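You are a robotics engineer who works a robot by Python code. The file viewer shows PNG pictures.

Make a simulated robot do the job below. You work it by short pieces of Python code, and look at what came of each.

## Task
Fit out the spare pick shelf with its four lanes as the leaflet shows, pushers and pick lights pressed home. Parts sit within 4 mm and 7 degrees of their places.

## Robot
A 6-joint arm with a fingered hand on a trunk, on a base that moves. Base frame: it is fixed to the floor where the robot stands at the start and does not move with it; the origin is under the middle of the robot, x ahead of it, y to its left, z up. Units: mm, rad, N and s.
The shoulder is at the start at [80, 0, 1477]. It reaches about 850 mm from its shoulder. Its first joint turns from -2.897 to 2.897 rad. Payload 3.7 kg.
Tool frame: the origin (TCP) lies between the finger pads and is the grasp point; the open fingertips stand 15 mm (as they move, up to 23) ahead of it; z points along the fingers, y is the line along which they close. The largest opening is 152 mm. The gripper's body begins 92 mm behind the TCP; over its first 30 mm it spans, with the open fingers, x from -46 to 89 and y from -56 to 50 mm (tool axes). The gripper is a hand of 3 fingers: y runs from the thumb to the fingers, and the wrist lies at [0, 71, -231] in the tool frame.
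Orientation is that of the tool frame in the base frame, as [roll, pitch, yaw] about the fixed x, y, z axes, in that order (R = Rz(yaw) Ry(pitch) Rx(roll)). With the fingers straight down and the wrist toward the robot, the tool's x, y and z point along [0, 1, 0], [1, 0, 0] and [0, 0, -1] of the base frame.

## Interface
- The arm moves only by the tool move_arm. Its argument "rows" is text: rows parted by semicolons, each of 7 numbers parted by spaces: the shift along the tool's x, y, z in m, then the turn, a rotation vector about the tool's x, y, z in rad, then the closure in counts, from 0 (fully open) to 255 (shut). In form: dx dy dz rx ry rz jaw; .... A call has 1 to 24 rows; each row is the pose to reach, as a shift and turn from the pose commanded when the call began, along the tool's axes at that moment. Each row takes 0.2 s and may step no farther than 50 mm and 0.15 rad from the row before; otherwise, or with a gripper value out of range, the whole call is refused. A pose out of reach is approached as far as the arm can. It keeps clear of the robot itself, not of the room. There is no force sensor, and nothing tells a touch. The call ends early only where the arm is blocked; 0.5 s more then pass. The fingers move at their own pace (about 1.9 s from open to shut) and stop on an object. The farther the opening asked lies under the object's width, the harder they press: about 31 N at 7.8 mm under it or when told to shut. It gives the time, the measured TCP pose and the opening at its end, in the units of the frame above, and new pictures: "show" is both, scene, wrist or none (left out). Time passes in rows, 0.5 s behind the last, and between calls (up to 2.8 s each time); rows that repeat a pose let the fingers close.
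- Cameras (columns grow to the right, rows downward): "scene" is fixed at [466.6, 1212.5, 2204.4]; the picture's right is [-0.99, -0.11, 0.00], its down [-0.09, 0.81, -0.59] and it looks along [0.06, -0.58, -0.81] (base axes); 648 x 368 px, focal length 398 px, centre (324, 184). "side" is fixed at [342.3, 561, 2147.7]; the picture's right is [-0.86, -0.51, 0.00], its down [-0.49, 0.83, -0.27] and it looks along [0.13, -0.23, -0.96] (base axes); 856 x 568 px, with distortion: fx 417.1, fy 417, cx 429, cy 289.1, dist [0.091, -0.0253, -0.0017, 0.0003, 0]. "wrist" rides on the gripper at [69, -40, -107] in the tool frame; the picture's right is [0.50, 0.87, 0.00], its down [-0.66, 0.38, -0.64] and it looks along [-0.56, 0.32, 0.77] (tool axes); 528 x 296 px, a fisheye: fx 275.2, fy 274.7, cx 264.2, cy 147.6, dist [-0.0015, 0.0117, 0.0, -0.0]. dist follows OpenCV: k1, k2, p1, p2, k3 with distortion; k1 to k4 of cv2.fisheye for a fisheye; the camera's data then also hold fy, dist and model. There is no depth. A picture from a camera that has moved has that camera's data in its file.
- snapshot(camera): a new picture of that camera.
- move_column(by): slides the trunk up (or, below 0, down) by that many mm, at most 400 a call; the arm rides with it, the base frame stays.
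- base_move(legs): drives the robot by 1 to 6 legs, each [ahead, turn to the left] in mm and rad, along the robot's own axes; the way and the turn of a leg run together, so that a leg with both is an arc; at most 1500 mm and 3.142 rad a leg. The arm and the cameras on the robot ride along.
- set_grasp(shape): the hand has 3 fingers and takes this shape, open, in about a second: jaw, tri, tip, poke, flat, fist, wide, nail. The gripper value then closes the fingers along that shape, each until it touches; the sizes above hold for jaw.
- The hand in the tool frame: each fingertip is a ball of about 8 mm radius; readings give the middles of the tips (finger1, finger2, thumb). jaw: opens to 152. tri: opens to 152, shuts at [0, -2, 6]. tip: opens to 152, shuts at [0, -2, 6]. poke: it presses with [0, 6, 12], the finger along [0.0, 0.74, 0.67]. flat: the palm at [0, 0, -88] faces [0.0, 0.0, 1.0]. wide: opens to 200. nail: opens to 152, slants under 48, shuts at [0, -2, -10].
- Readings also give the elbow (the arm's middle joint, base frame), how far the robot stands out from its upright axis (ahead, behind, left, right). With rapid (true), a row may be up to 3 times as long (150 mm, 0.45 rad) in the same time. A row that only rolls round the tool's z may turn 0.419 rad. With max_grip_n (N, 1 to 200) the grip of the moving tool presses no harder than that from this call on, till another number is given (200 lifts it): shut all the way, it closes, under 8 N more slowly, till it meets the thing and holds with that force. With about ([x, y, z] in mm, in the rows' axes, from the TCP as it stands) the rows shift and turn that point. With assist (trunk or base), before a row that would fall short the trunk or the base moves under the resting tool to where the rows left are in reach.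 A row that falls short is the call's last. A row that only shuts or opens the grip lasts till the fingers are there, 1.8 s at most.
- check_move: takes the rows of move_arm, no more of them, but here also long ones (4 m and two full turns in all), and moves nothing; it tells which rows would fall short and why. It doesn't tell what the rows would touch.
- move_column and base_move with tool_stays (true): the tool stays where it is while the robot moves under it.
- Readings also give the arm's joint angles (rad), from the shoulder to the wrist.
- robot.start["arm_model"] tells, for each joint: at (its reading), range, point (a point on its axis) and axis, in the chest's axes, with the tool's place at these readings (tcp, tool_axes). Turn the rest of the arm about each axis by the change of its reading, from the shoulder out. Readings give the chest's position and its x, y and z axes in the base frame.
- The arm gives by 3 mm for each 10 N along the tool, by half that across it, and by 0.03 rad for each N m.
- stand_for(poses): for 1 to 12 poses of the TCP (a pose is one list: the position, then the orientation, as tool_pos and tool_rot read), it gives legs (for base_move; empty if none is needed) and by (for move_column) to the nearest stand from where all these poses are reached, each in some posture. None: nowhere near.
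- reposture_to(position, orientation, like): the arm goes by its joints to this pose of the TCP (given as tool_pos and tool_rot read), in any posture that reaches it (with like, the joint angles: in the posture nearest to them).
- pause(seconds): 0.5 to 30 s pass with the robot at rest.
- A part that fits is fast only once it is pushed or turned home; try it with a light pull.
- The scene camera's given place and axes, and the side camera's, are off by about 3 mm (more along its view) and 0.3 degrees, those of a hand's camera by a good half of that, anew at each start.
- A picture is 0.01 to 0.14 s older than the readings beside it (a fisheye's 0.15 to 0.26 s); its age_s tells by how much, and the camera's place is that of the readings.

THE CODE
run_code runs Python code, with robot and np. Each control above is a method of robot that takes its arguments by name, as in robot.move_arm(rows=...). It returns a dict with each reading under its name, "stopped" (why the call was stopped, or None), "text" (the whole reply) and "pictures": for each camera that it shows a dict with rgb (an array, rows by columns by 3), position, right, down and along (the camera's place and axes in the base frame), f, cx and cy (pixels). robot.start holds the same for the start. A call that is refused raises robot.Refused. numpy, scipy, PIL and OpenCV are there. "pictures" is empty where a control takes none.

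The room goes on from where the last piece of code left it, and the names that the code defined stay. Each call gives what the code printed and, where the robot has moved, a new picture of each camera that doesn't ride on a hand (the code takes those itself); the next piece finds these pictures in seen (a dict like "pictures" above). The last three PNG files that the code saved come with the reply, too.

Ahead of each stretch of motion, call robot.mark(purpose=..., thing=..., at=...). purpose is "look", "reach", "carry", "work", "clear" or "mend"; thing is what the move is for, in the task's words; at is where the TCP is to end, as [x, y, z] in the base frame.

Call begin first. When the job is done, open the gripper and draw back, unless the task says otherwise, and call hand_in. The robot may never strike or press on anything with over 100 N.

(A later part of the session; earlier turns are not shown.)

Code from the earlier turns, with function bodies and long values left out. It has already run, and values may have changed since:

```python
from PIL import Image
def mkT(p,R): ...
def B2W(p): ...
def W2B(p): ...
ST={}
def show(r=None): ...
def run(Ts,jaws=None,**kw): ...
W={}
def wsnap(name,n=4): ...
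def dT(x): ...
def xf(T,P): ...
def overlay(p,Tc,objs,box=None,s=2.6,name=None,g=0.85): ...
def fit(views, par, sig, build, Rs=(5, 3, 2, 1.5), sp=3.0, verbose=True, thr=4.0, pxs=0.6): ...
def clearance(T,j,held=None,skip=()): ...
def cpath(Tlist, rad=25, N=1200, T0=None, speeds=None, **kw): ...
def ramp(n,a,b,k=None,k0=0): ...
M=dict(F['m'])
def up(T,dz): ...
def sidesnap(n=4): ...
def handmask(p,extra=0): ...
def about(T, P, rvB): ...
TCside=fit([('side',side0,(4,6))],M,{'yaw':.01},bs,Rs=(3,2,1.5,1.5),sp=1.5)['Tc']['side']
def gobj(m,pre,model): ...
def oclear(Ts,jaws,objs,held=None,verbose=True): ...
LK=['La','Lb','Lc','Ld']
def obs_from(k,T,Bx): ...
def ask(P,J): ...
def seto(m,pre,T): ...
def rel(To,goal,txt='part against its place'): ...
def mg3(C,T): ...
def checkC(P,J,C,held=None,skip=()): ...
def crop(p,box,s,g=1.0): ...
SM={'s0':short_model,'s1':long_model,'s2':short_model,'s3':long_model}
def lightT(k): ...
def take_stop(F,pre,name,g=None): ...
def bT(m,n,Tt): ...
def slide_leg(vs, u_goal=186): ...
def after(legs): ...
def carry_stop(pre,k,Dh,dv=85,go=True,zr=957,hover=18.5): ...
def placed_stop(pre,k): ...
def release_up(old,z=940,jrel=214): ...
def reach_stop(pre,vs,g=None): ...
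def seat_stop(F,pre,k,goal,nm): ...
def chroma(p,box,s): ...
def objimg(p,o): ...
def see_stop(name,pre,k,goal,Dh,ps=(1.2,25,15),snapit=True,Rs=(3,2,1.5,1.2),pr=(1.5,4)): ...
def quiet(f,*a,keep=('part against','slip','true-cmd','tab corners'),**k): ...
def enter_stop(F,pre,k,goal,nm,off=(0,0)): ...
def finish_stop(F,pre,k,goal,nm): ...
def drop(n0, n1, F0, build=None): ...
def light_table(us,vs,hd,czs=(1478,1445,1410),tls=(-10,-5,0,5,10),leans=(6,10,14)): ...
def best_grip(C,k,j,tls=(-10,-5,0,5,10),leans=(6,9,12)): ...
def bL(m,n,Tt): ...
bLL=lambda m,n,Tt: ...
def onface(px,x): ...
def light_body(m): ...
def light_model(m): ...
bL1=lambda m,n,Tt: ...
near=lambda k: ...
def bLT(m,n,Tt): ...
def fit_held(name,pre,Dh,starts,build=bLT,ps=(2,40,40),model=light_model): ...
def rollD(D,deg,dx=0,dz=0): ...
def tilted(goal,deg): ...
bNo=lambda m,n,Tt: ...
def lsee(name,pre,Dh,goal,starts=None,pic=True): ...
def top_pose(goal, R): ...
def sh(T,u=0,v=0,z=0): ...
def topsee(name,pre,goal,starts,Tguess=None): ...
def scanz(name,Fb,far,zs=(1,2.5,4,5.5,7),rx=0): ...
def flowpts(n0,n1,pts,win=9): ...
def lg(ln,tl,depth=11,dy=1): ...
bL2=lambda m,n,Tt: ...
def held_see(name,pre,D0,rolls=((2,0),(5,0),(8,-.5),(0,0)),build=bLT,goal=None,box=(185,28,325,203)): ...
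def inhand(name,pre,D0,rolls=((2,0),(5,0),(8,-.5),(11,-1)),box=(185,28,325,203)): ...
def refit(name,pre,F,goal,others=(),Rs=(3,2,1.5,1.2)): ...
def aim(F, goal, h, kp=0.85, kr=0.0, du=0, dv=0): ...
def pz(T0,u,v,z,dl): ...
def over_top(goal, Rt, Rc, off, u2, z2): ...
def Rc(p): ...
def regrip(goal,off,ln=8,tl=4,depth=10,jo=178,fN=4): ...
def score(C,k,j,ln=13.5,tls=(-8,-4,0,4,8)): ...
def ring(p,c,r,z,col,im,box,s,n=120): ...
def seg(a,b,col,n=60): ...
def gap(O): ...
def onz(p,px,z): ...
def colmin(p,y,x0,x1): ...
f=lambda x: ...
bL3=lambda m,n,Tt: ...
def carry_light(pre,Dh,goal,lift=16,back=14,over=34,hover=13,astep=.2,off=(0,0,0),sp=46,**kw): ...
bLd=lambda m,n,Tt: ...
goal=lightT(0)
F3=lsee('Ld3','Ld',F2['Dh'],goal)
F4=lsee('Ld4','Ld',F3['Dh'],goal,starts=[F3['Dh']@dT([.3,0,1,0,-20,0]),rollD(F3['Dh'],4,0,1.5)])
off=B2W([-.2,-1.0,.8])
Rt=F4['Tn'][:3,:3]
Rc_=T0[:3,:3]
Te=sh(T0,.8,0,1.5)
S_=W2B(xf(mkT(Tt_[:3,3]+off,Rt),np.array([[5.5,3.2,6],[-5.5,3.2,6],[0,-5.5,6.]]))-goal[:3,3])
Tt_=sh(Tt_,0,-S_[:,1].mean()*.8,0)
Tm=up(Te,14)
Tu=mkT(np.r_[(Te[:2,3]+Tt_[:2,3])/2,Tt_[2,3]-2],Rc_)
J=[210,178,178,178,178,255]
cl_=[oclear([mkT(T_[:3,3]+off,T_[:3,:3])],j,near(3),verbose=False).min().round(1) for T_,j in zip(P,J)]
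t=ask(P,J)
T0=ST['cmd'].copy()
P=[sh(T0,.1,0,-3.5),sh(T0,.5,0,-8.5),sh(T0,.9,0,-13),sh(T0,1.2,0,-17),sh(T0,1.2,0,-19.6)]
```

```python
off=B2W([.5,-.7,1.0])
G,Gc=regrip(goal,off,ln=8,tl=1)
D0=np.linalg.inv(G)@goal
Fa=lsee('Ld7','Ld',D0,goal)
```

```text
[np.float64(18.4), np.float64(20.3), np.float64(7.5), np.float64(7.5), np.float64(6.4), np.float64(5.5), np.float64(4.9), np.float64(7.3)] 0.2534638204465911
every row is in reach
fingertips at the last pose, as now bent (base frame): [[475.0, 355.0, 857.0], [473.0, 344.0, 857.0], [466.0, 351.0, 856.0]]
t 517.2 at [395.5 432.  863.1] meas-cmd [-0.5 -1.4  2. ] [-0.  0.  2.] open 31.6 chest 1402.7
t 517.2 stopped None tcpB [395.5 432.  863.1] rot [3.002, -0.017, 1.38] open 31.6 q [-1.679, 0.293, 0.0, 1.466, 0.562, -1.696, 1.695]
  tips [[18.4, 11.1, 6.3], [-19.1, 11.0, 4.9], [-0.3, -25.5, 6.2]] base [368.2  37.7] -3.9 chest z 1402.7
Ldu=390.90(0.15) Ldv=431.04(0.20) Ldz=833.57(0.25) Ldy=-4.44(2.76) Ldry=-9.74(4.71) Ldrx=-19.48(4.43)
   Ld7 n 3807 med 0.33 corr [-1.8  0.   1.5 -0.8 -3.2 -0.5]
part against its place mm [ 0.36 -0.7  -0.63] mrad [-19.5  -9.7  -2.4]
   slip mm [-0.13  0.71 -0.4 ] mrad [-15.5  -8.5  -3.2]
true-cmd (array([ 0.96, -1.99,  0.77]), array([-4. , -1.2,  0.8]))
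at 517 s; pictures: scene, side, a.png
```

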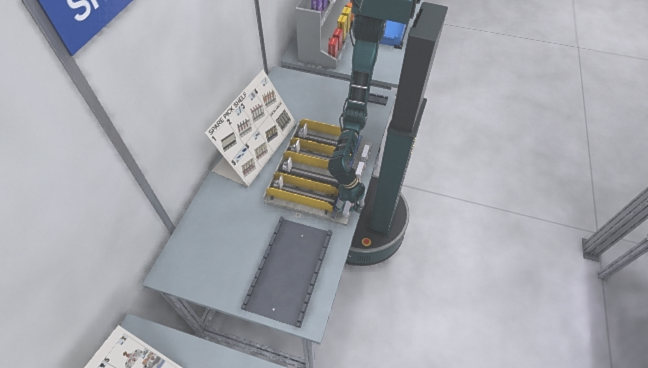

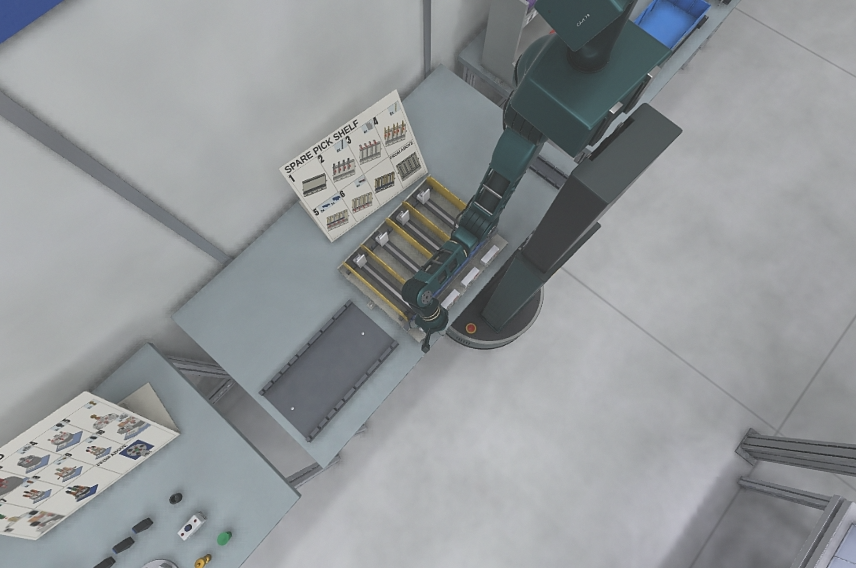

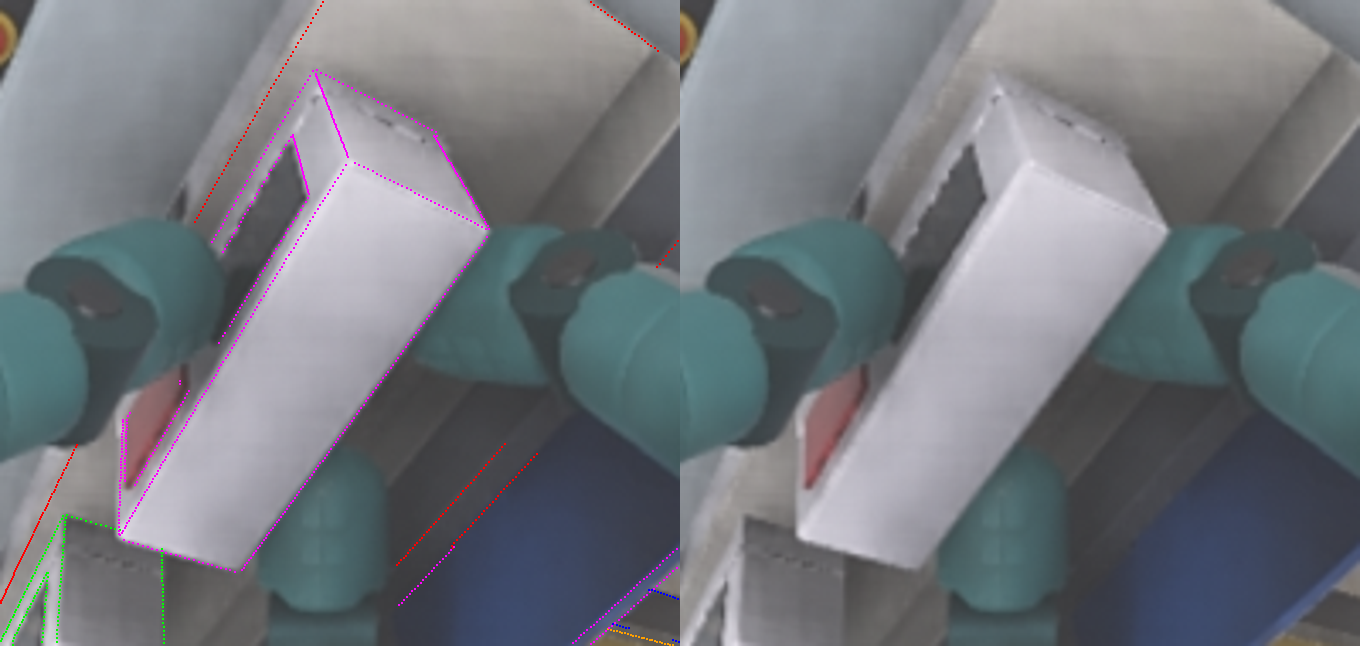

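```python
Tp=sh(Gc,.8,0,3)
robot.mark(purpose='work',thing='pick light',at=Tp[:3,3].round().tolist())
run([Tp],210)
Fb=lsee('Ld8','Ld',Fa['Dh'],goal)
_=drop('Ld7','Ld8',Fa,build=bLT)
```

```text
t 517.7 at [397.5 432.7 863.3] meas-cmd [ 0.7 -0.7 -0.8] [-3.  0. -0.] open 31.3 chest 1401.4
Ldu=390.96(0.16) Ldv=431.02(0.21) Ldz=833.51(0.25) Ldy=-5.27(2.83) Ldry=-9.97(4.82) Ldrx=-21.11(4.74)
   Ld8 n 3850 med 0.34 corr [-1.4 -0.7  1.3 -0.6 -1.5 -0.5]
part against its place mm [ 0.42 -0.72 -0.69] mrad [-21.1  -9.9  -3.2]
   slip mm [ 0.05 -0.06 -0.31] mrad [-0.9 -0.5 -0.3]
true-cmd (array([ 0.17, -1.92, -1.99]), array([-4.7, -1. ,  0.2]))
Ld7 Ld8 n 675 tool moved [ 0.02 -0.27  0.1 ] commanded [ 0.8 -0.   3. ] rot [-0.4  0.9 -2.1] med 0.42
at 518 s; pictures: scene, side, a.png
```

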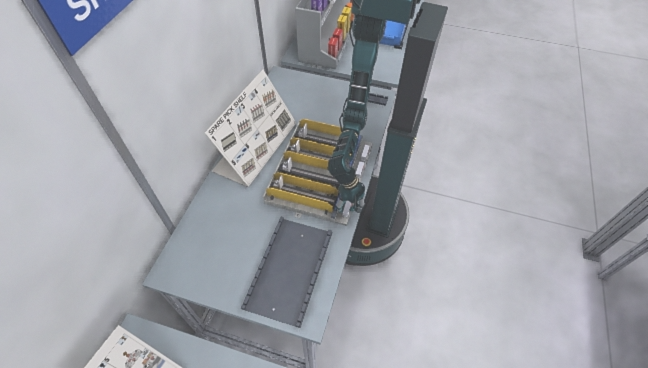

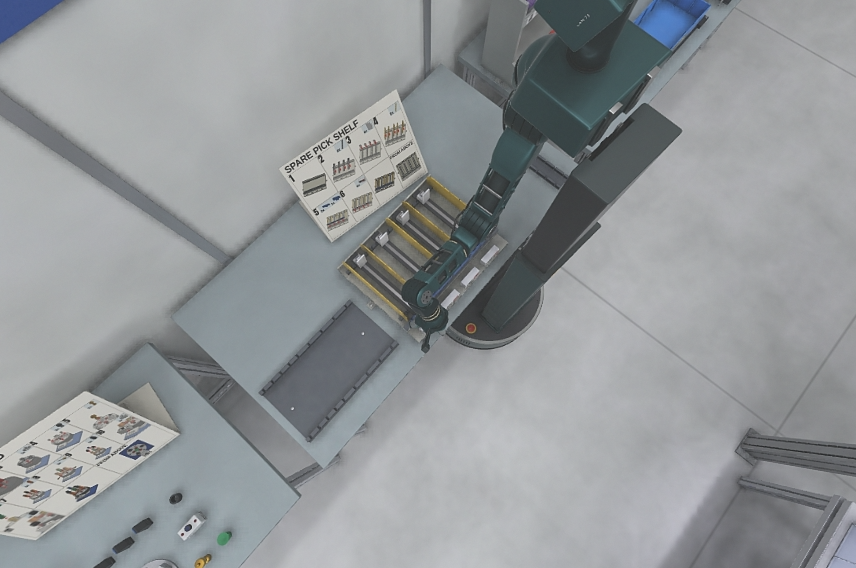

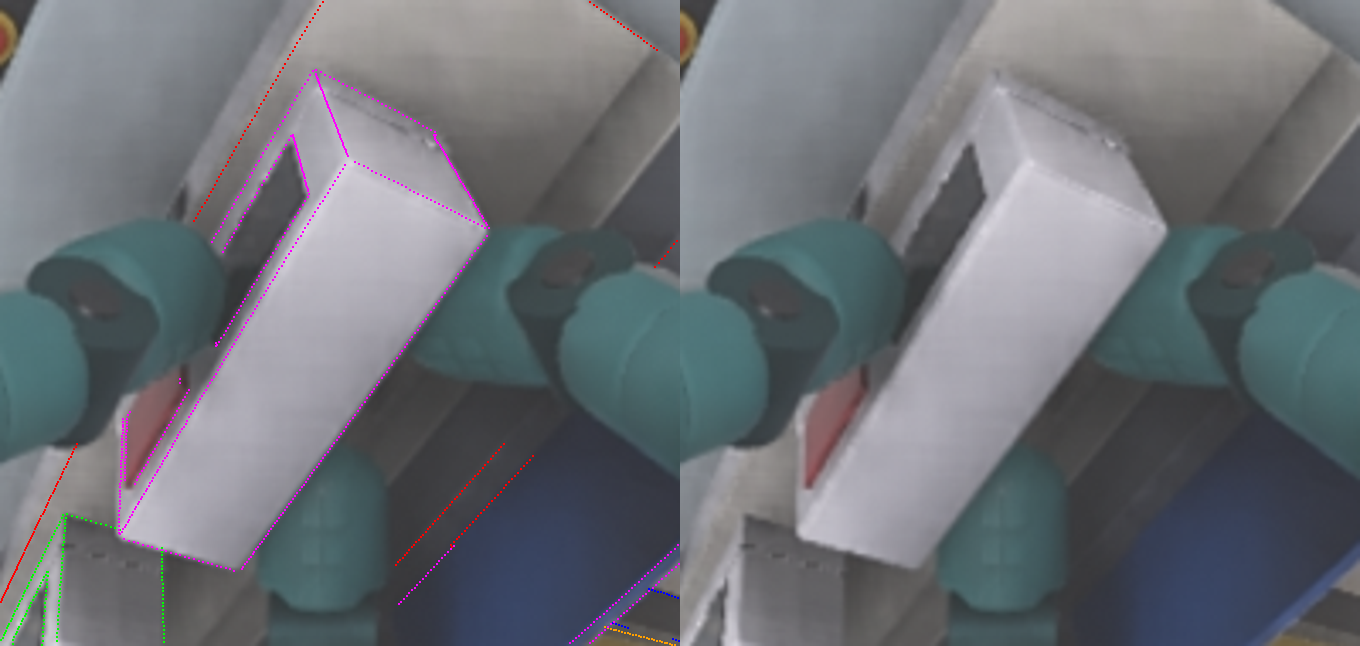

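```python
seto(M,'Ld',goal); obs_from('Ld',goal,light_body(M)[1]); C=ST['C']
Tn=sh(ST['cmd'],-.5,0,-2.2); Tr=up(Tn,38)
for du,dv,dz in[(-60,30,130),(-80,40,150),(-100,30,150),(-50,60,170)]:
    for ry,rx in[(0,0),(-150,0),(-300,0),(-150,200),(-300,200),(0,250),(-150,-200),(-300,-250)]:
        T=about(sh(Tn,du,dv,dz),sh(Tn,du,dv,dz)[:3,3],[rx,ry,0]); print((du,dv,dz),(rx,ry),'%.2f'%mg3(C,T),'%.0f %s'%clearance(T,0),end=' | ')
    print()
```

```text
(-60, 30, 130) (0, 0) 0.06 93 d3 | (-60, 30, 130) (0, -150) 0.04 98 d3 | (-60, 30, 130) (0, -300) 0.02 103 d3 | (-60, 30, 130) (200, -150) 0.14 86 d3 | (-60, 30, 130) (200, -300) 0.12 91 d3 | (-60, 30, 130) (250, 0) 0.20 79 d3 | (-60, 30, 130) (-200, -150) -0.02 106 d4 | (-60, 30, 130) (-250, -300) -0.02 108 d4 | 
(-80, 40, 150) (0, 0) 0.05 121 d3 | (-80, 40, 150) (0, -150) 0.02 126 d3 | (-80, 40, 150) (0, -300) 0.01 132 d3 | (-80, 40, 150) (200, -150) 0.11 114 d3 | (-80, 40, 150) (200, -300) 0.09 119 d3 | (-80, 40, 150) (250, 0) 0.18 108 d3 | (-80, 40, 150) (-200, -150) -0.01 135 d4 | (-80, 40, 150) (-250, -300) -0.02 137 d4 | 
(-100, 30, 150) (0, 0) 0.07 135 d3 | (-100, 30, 150) (0, -150) 0.03 139 d3 | (-100, 30, 150) (0, -300) 0.02 145 d3 | (-100, 30, 150) (200, -150) 0.12 128 d3 | (-100, 30, 150) (200, -300) 0.10 133 d3 | (-100, 30, 150) (250, 0) 0.19 123 d3 | (-100, 30, 150) (-200, -150) -0.01 143 d4 | (-100, 30, 150) (-250, -300) -0.01 145 d4 | 
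(-50, 60, 170) (0, 0) 0.00 124 d3 | (-50, 60, 170) (0, -150) -0.03 130 d3 | (-50, 60, 170) (0, -300) -0.04 136 d3 | (-50, 60, 170) (200, -150) 0.05 117 d3 | (-50, 60, 170) (200, -300) 0.04 122 d3 | (-50, 60, 170) (250, 0) 0.11 109 d3 | (-50, 60, 170) (-200, -150) -0.06 144 d3 | (-50, 60, 170) (-250, -300) -0.06 148 d4 |
at 518 s; pictures: none, as the robot has not moved
```

```python
Te=sh(Tn,-95,30,145); Te=about(Te,Te[:3,3],[220,0,0])
P=cpath([Tr,Te],rad=18,T0=Tn,speeds=[24,36]); J=[180 if T[2,3]<Tn[2,3]+36 else None for T in P]; k=J.count(180); J=[180]*k+ramp(len(P)-k,180,0)
checkC(P,J,C)
print([oclear([mkT(T_[:3,3]+off,T_[:3,:3])],j,near(3)+[gobj(M,q_,light_model) for q_ in('Lc','Ld')],verbose=False).min().round(1) for T_,j in zip(P,J)],J)
t=ask(P,J); assert 'every row is in reach' in t and min(mg3(C,T) for T in P)>.08
robot.mark(purpose='clear',thing='pick light',at=Te[:3,3].round().tolist())
run([Tn,Tn]+P+[P[-1]],[210,180]+J+[0],max_grip_n=200); show()
wsnap('end',6); Image.fromarray(crop(W['end'],(0,0,528,296),2.6)).save('a.png')
ps=sidesnap(8); Image.fromarray(crop(ps,(320,160,530,360),6)).save('b.png')
```

```text
0 [396. 433. 874.] tilt 8 m 0.28 [-1.68  0.3   1.5   0.57 -1.73  1.72] 2 front
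1 [395. 434. 895.] tilt 8 m 0.22 [-1.69  0.31  1.57  0.57 -1.79  1.76] 10 s2
2 [379. 439. 919.] tilt 9 m 0.19 [-1.72  0.32  1.65  0.57 -1.82  1.82] 27 s2
3 [359. 445. 942.] tilt 10 m 0.19 [-1.78  0.33  1.72  0.56 -1.82  1.88] 53 s2
4 [338. 452. 966.] tilt 12 m 0.18 [-1.83  0.35  1.78  0.54 -1.82  1.94] 80 s2
5 [317. 458. 989.] tilt 14 m 0.18 [-1.89  0.38  1.82  0.51 -1.83  1.99] 106 s2
6 [ 306.  462. 1002.] tilt 15 m 0.18 [-1.92  0.4   1.84  0.49 -1.83  2.01] 118 d3
7 [ 302.  463. 1006.] tilt 16 m 0.18 [-1.93  0.4   1.85  0.49 -1.83  2.02] 120 d3
8 [ 301.  463. 1007.] tilt 16 m 0.18 [-1.93  0.4   1.85  0.49 -1.83  2.02] 117 d3
[np.float64(4.2), np.float64(10.1), np.float64(27.5), np.float64(53.8), np.float64(80.1), np.float64(106.3), np.float64(119.1), np.float64(121.6), np.float64(119.4)] [180, 180, 154.28571428571428, 128.57142857142858, 102.85714285714286, 77.14285714285715, 51.428571428571416, 25.714285714285722, 0]
every row is in reach
fingertips at the last pose, as now bent (base frame): [[397.0, 413.0, 1008.0], [391.0, 378.0, 1001.0], [360.0, 404.0, 1000.0]]
t 521.1 at [ 301.5  462.8 1008. ] meas-cmd [ 0.3 -0.6  1.1] [-2.  3.  1.] open 137.6 chest 1403.7
t 521.1 stopped None tcpB [ 301.5  462.8 1008. ] rot [3.006, -0.235, 1.378] open 137.6 q [-1.923, 0.401, 0.0, 1.85, 0.492, -1.827, 2.018]
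  tips [[71.0, 40.4, 7.1], [-71.0, 42.0, 6.9], [0.3, -81.0, 6.1]] base [368.2  37.7] -3.9 chest z 1403.7
at 521 s; pictures: scene, side, a.png, b.png
```

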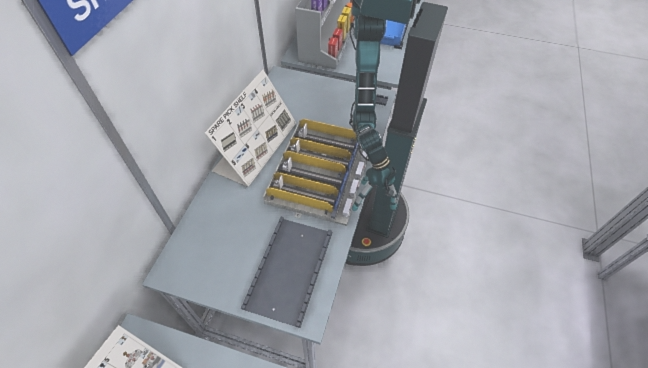

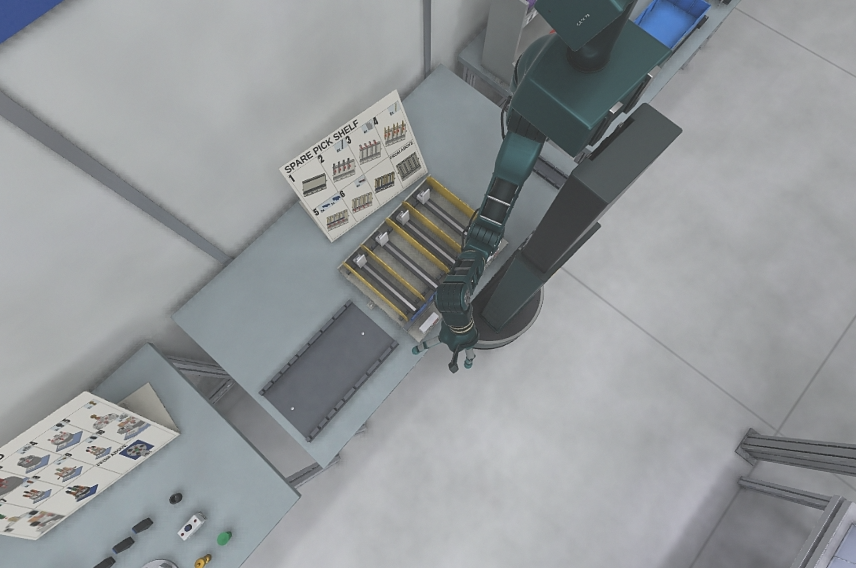

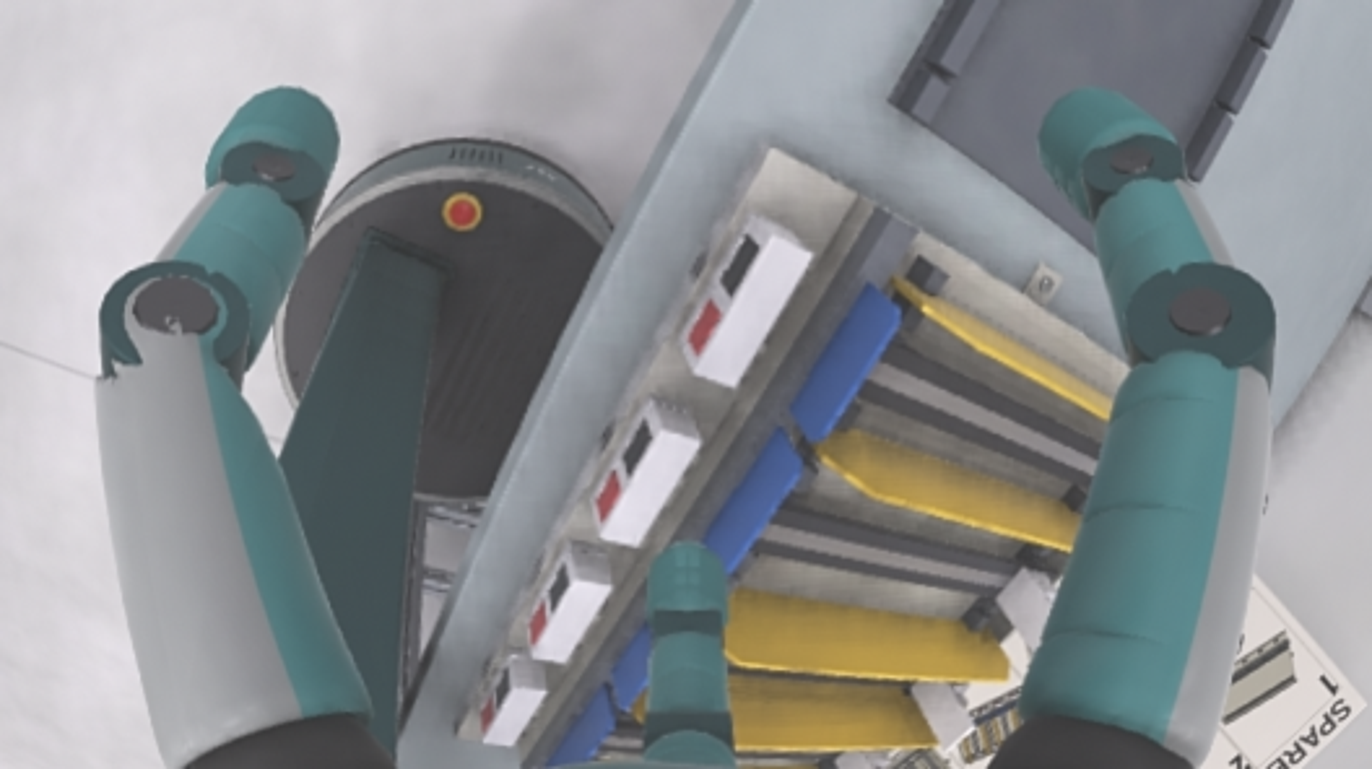

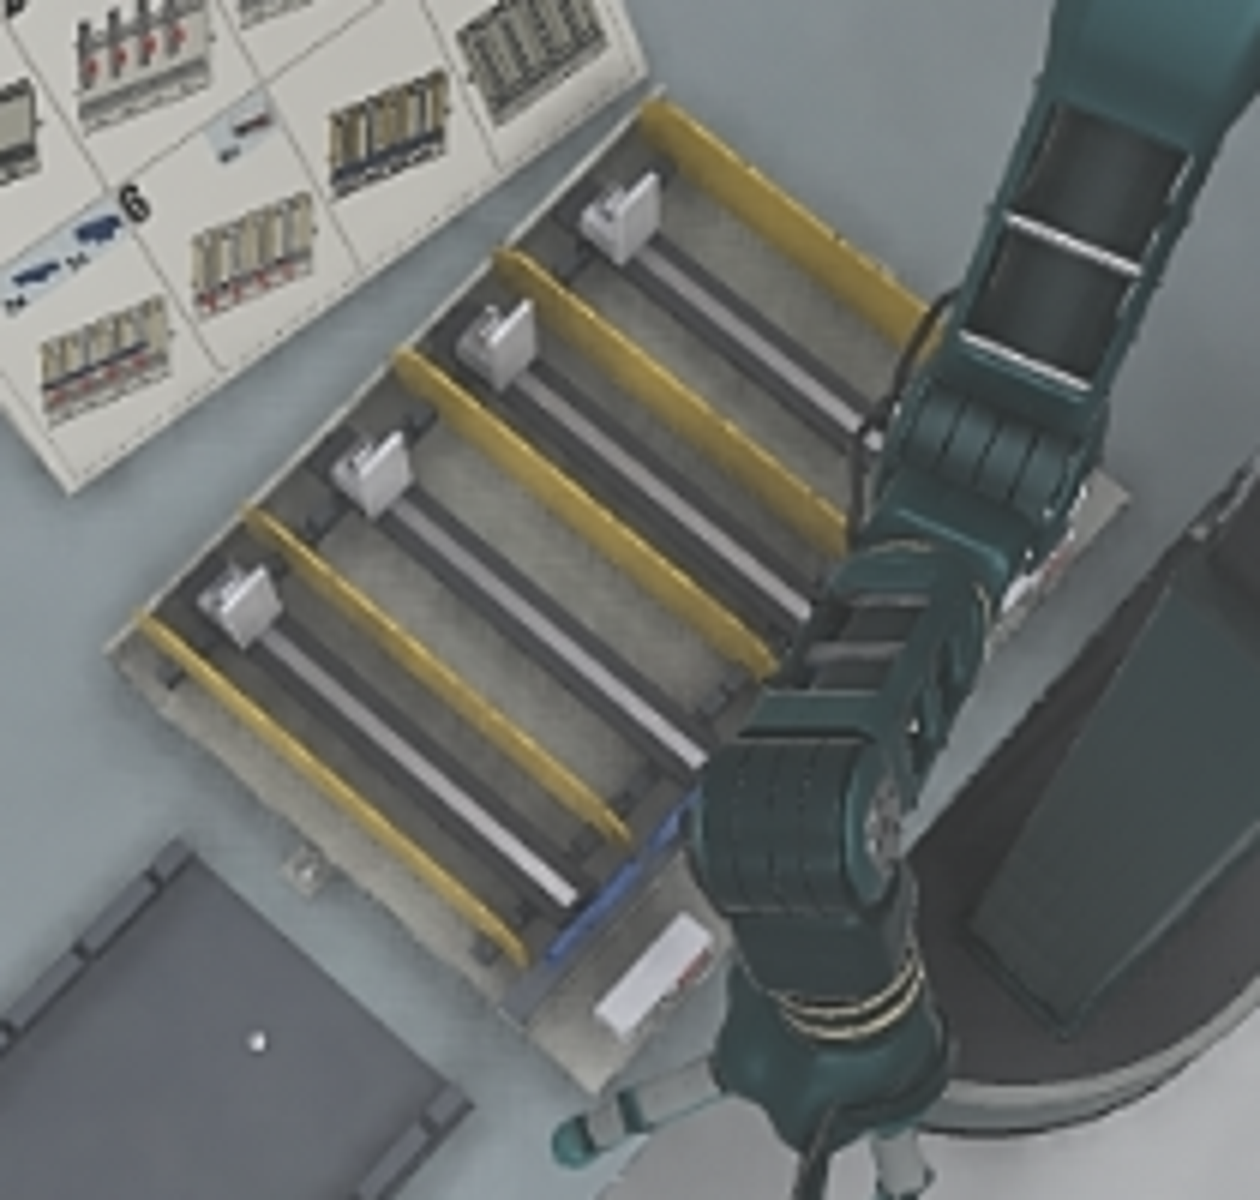

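```python
p=W['end']; p['mask']=handmask(p); s_={}
for k in SM: s_.update({k+'u':1,k+'v':2,k+'ry':40,k+'y':15,k+'z':1})
for i in range(5): s_.update({'d%dv'%i:1,'d%drx'%i:40})
for k in LK: s_.update({k+'ry':40,k+'z':1.5,k+'u':1.5,k+'v':1.5,k+'y':20,k+'rx':30})
m=dict(M)
for k in s_: m.setdefault(k,0.)
F0=fit([('end',p,(1.5,5))],m,{'yaw':.01},bLT,Rs=(5,3,2),thr=3,verbose=False)
Fe=fit([('end',p,(1.5,5),F0['corr']['end'])],m,s_,bLT,Rs=(3,2,1.5),thr=2.5,sp=1.2,verbose=False)
for k,j in(('Ld',0),('Lc',1),('La',2),('Lb',3)): rel(gobj(Fe['m'],k,light_model)[0],lightT(j),k)
print({k:tuple(round(float(Fe['m'][k+a]-m[k+a]),1) for a in('u','v','z','ry','y')) for k in SM})
print({i:(round(float(Fe['m']['d%dv'%i]-m['d%dv'%i]),1),round(float(Fe['m']['d%drx'%i]))) for i in range(5)})
Image.fromarray(overlay(p,Fe['Tc']['end'],bLT(Fe['m'],'end',0),s=2.6)).save('a.png')
a0=robot.start['pictures']['side']['rgb']; a1=ps['rgb']
Image.fromarray(np.vstack([np.array(Image.fromarray(np.uint8(x)).crop((130,20,730,500)).resize((1050,840),Image.BICUBIC)) for x in(a0,a1)])).save('b.png')
Image.fromarray(np.hstack([crop(ps,(270,80,440,250),5,g=1.0),np.array(Image.fromarray(overlay(ps,TCside,bLT(M,'end',0),box=(335,170,505,340),s=5)))[:850,:850]])).save('c.png')
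```

```text
Ld mm [ 0.84 -0.81  0.02] mrad [-15.3 -29.3  -9.7]
Lc mm [ 0.25 -0.37  0.32] mrad [-14.2 -14.2 -10.9]
La mm [ 0.12 -0.04  0.34] mrad [ -9.9 -12.8   2.9]
Lb mm [-0.08 -0.41  0.24] mrad [-14.1  -4.5  -4.9]
{'s0': (-0.2, -1.1, 0.4, 52.8, -1.6), 's1': (0.2, -0.1, 0.2, 22.0, 3.4), 's2': (0.1, -0.3, 0.5, 6.7, 0.4), 's3': (0.1, -0.4, 0.1, 3.0, -1.2)}
{0: (0.0, -2), 1: (-0.5, 21), 2: (-0.5, 13), 3: (-0.4, 0), 4: (-0.4, 1)}
at 521 s; pictures: a.png, b.png, c.png
```

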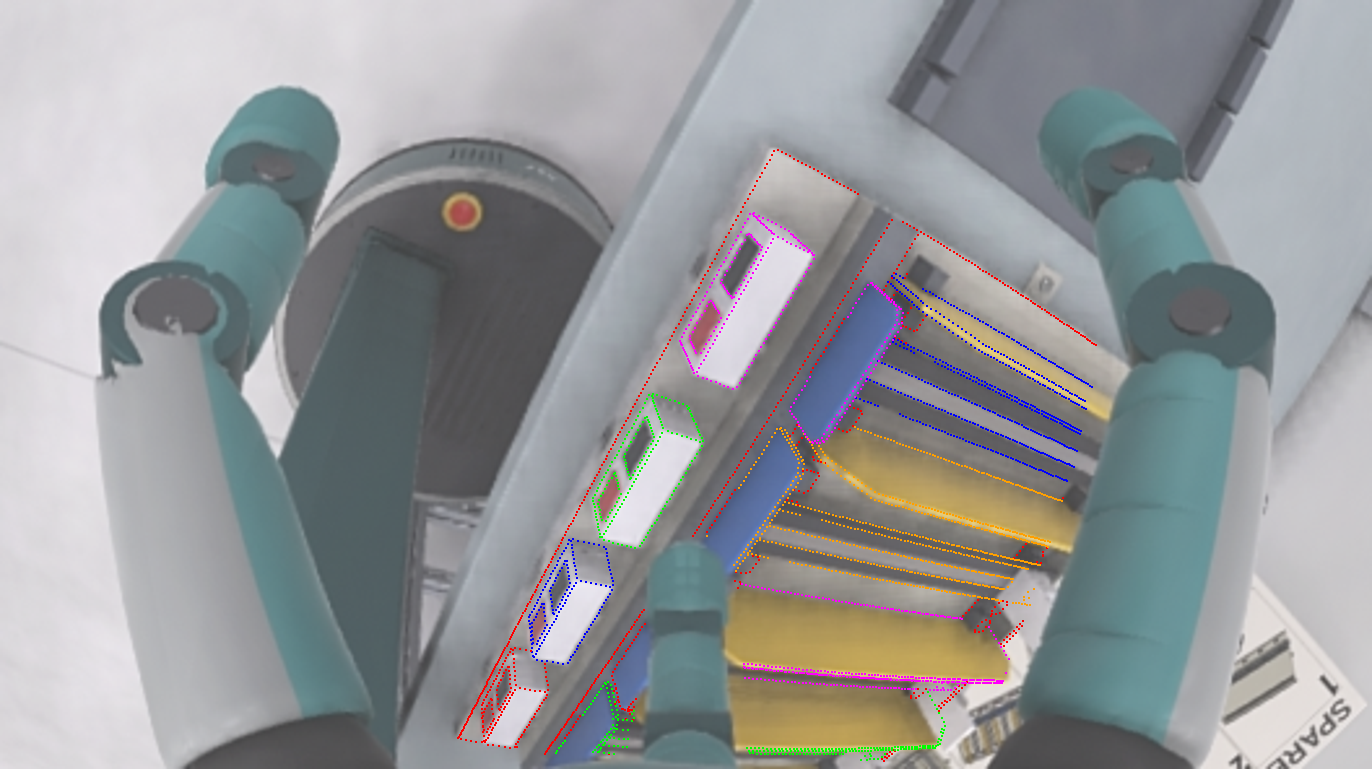

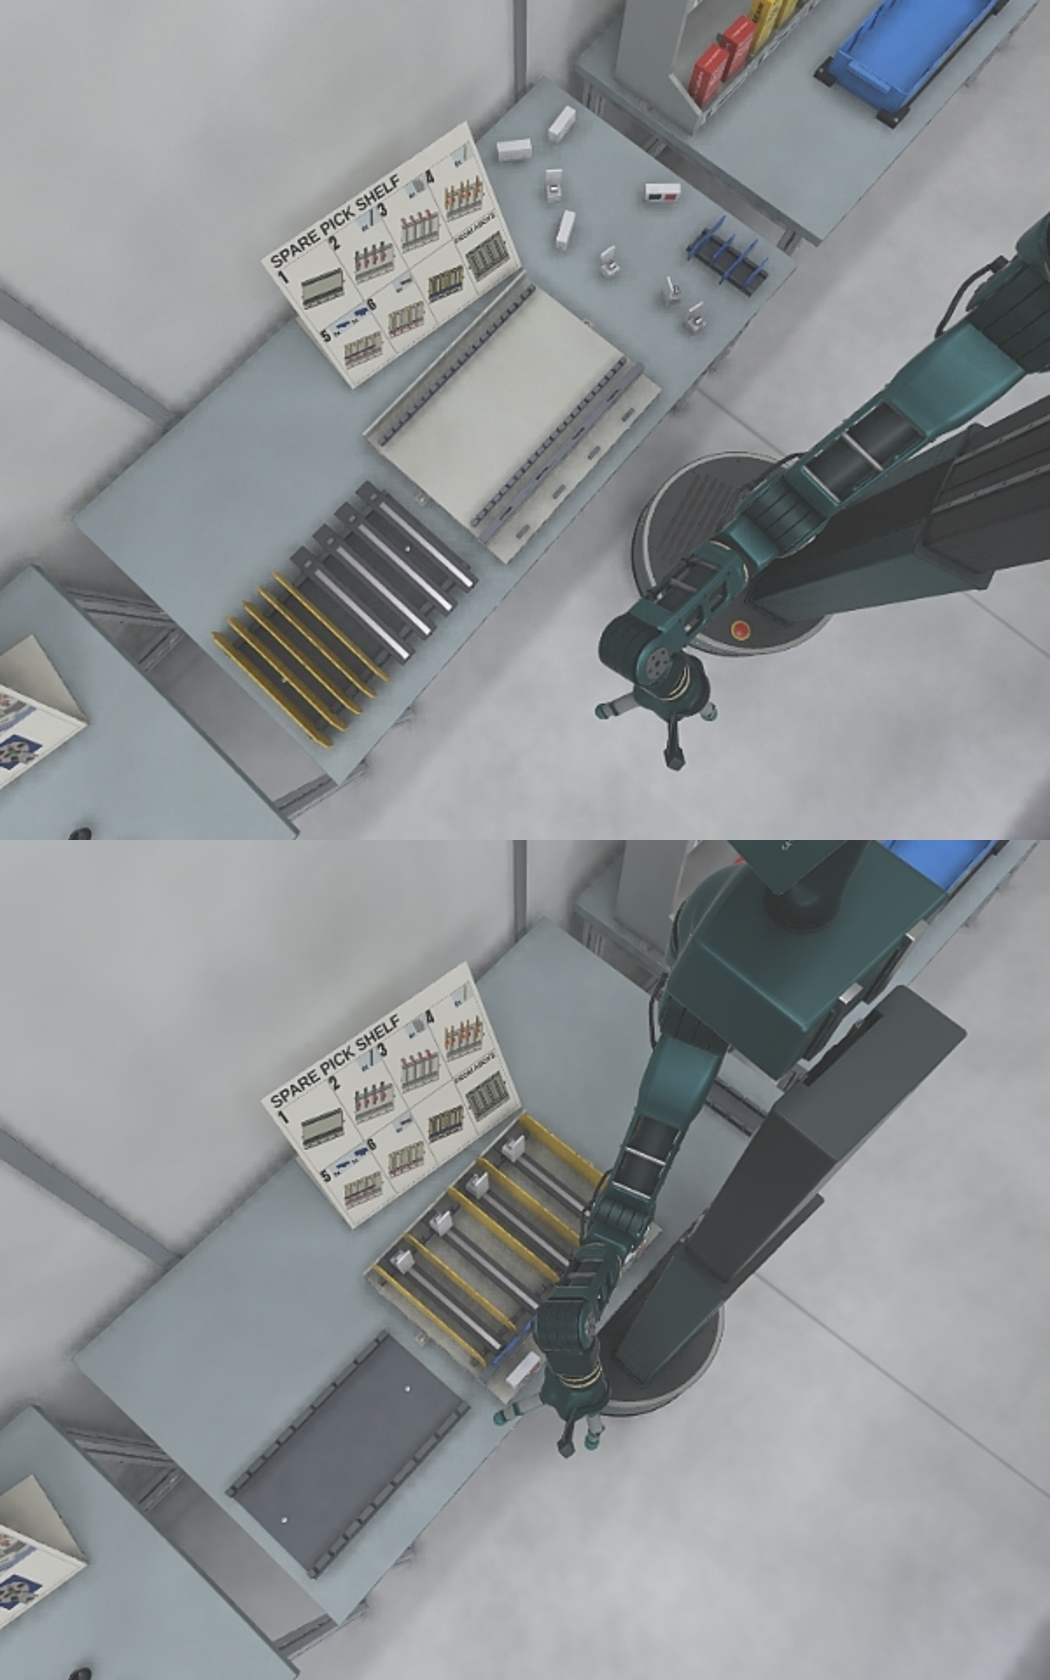

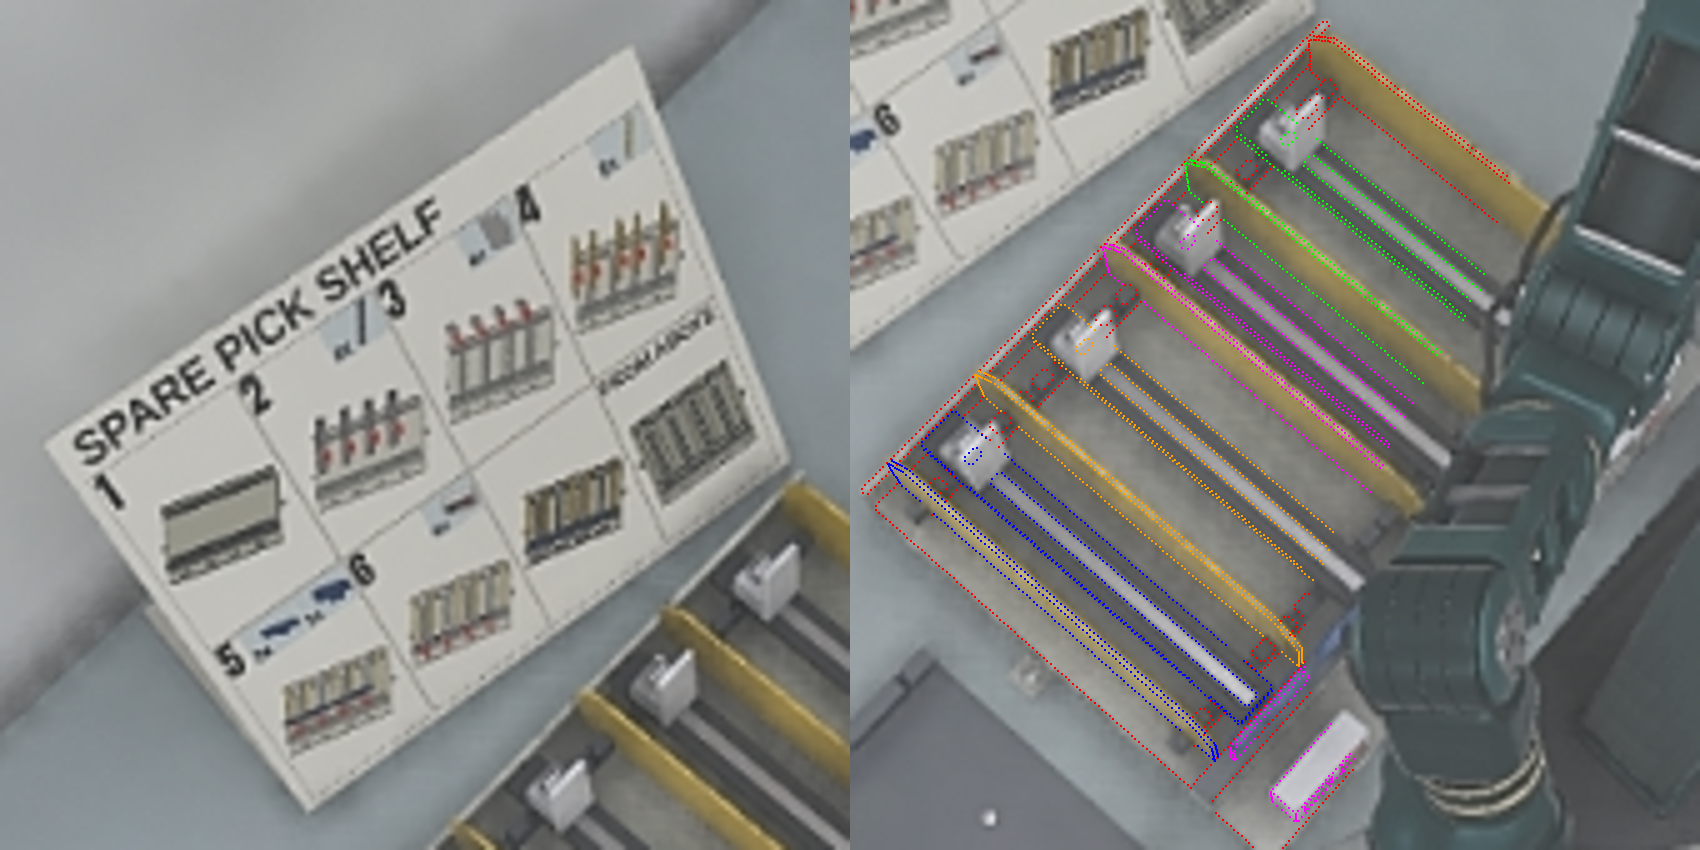

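Request:
hand_in()

```text
Handed in.
```

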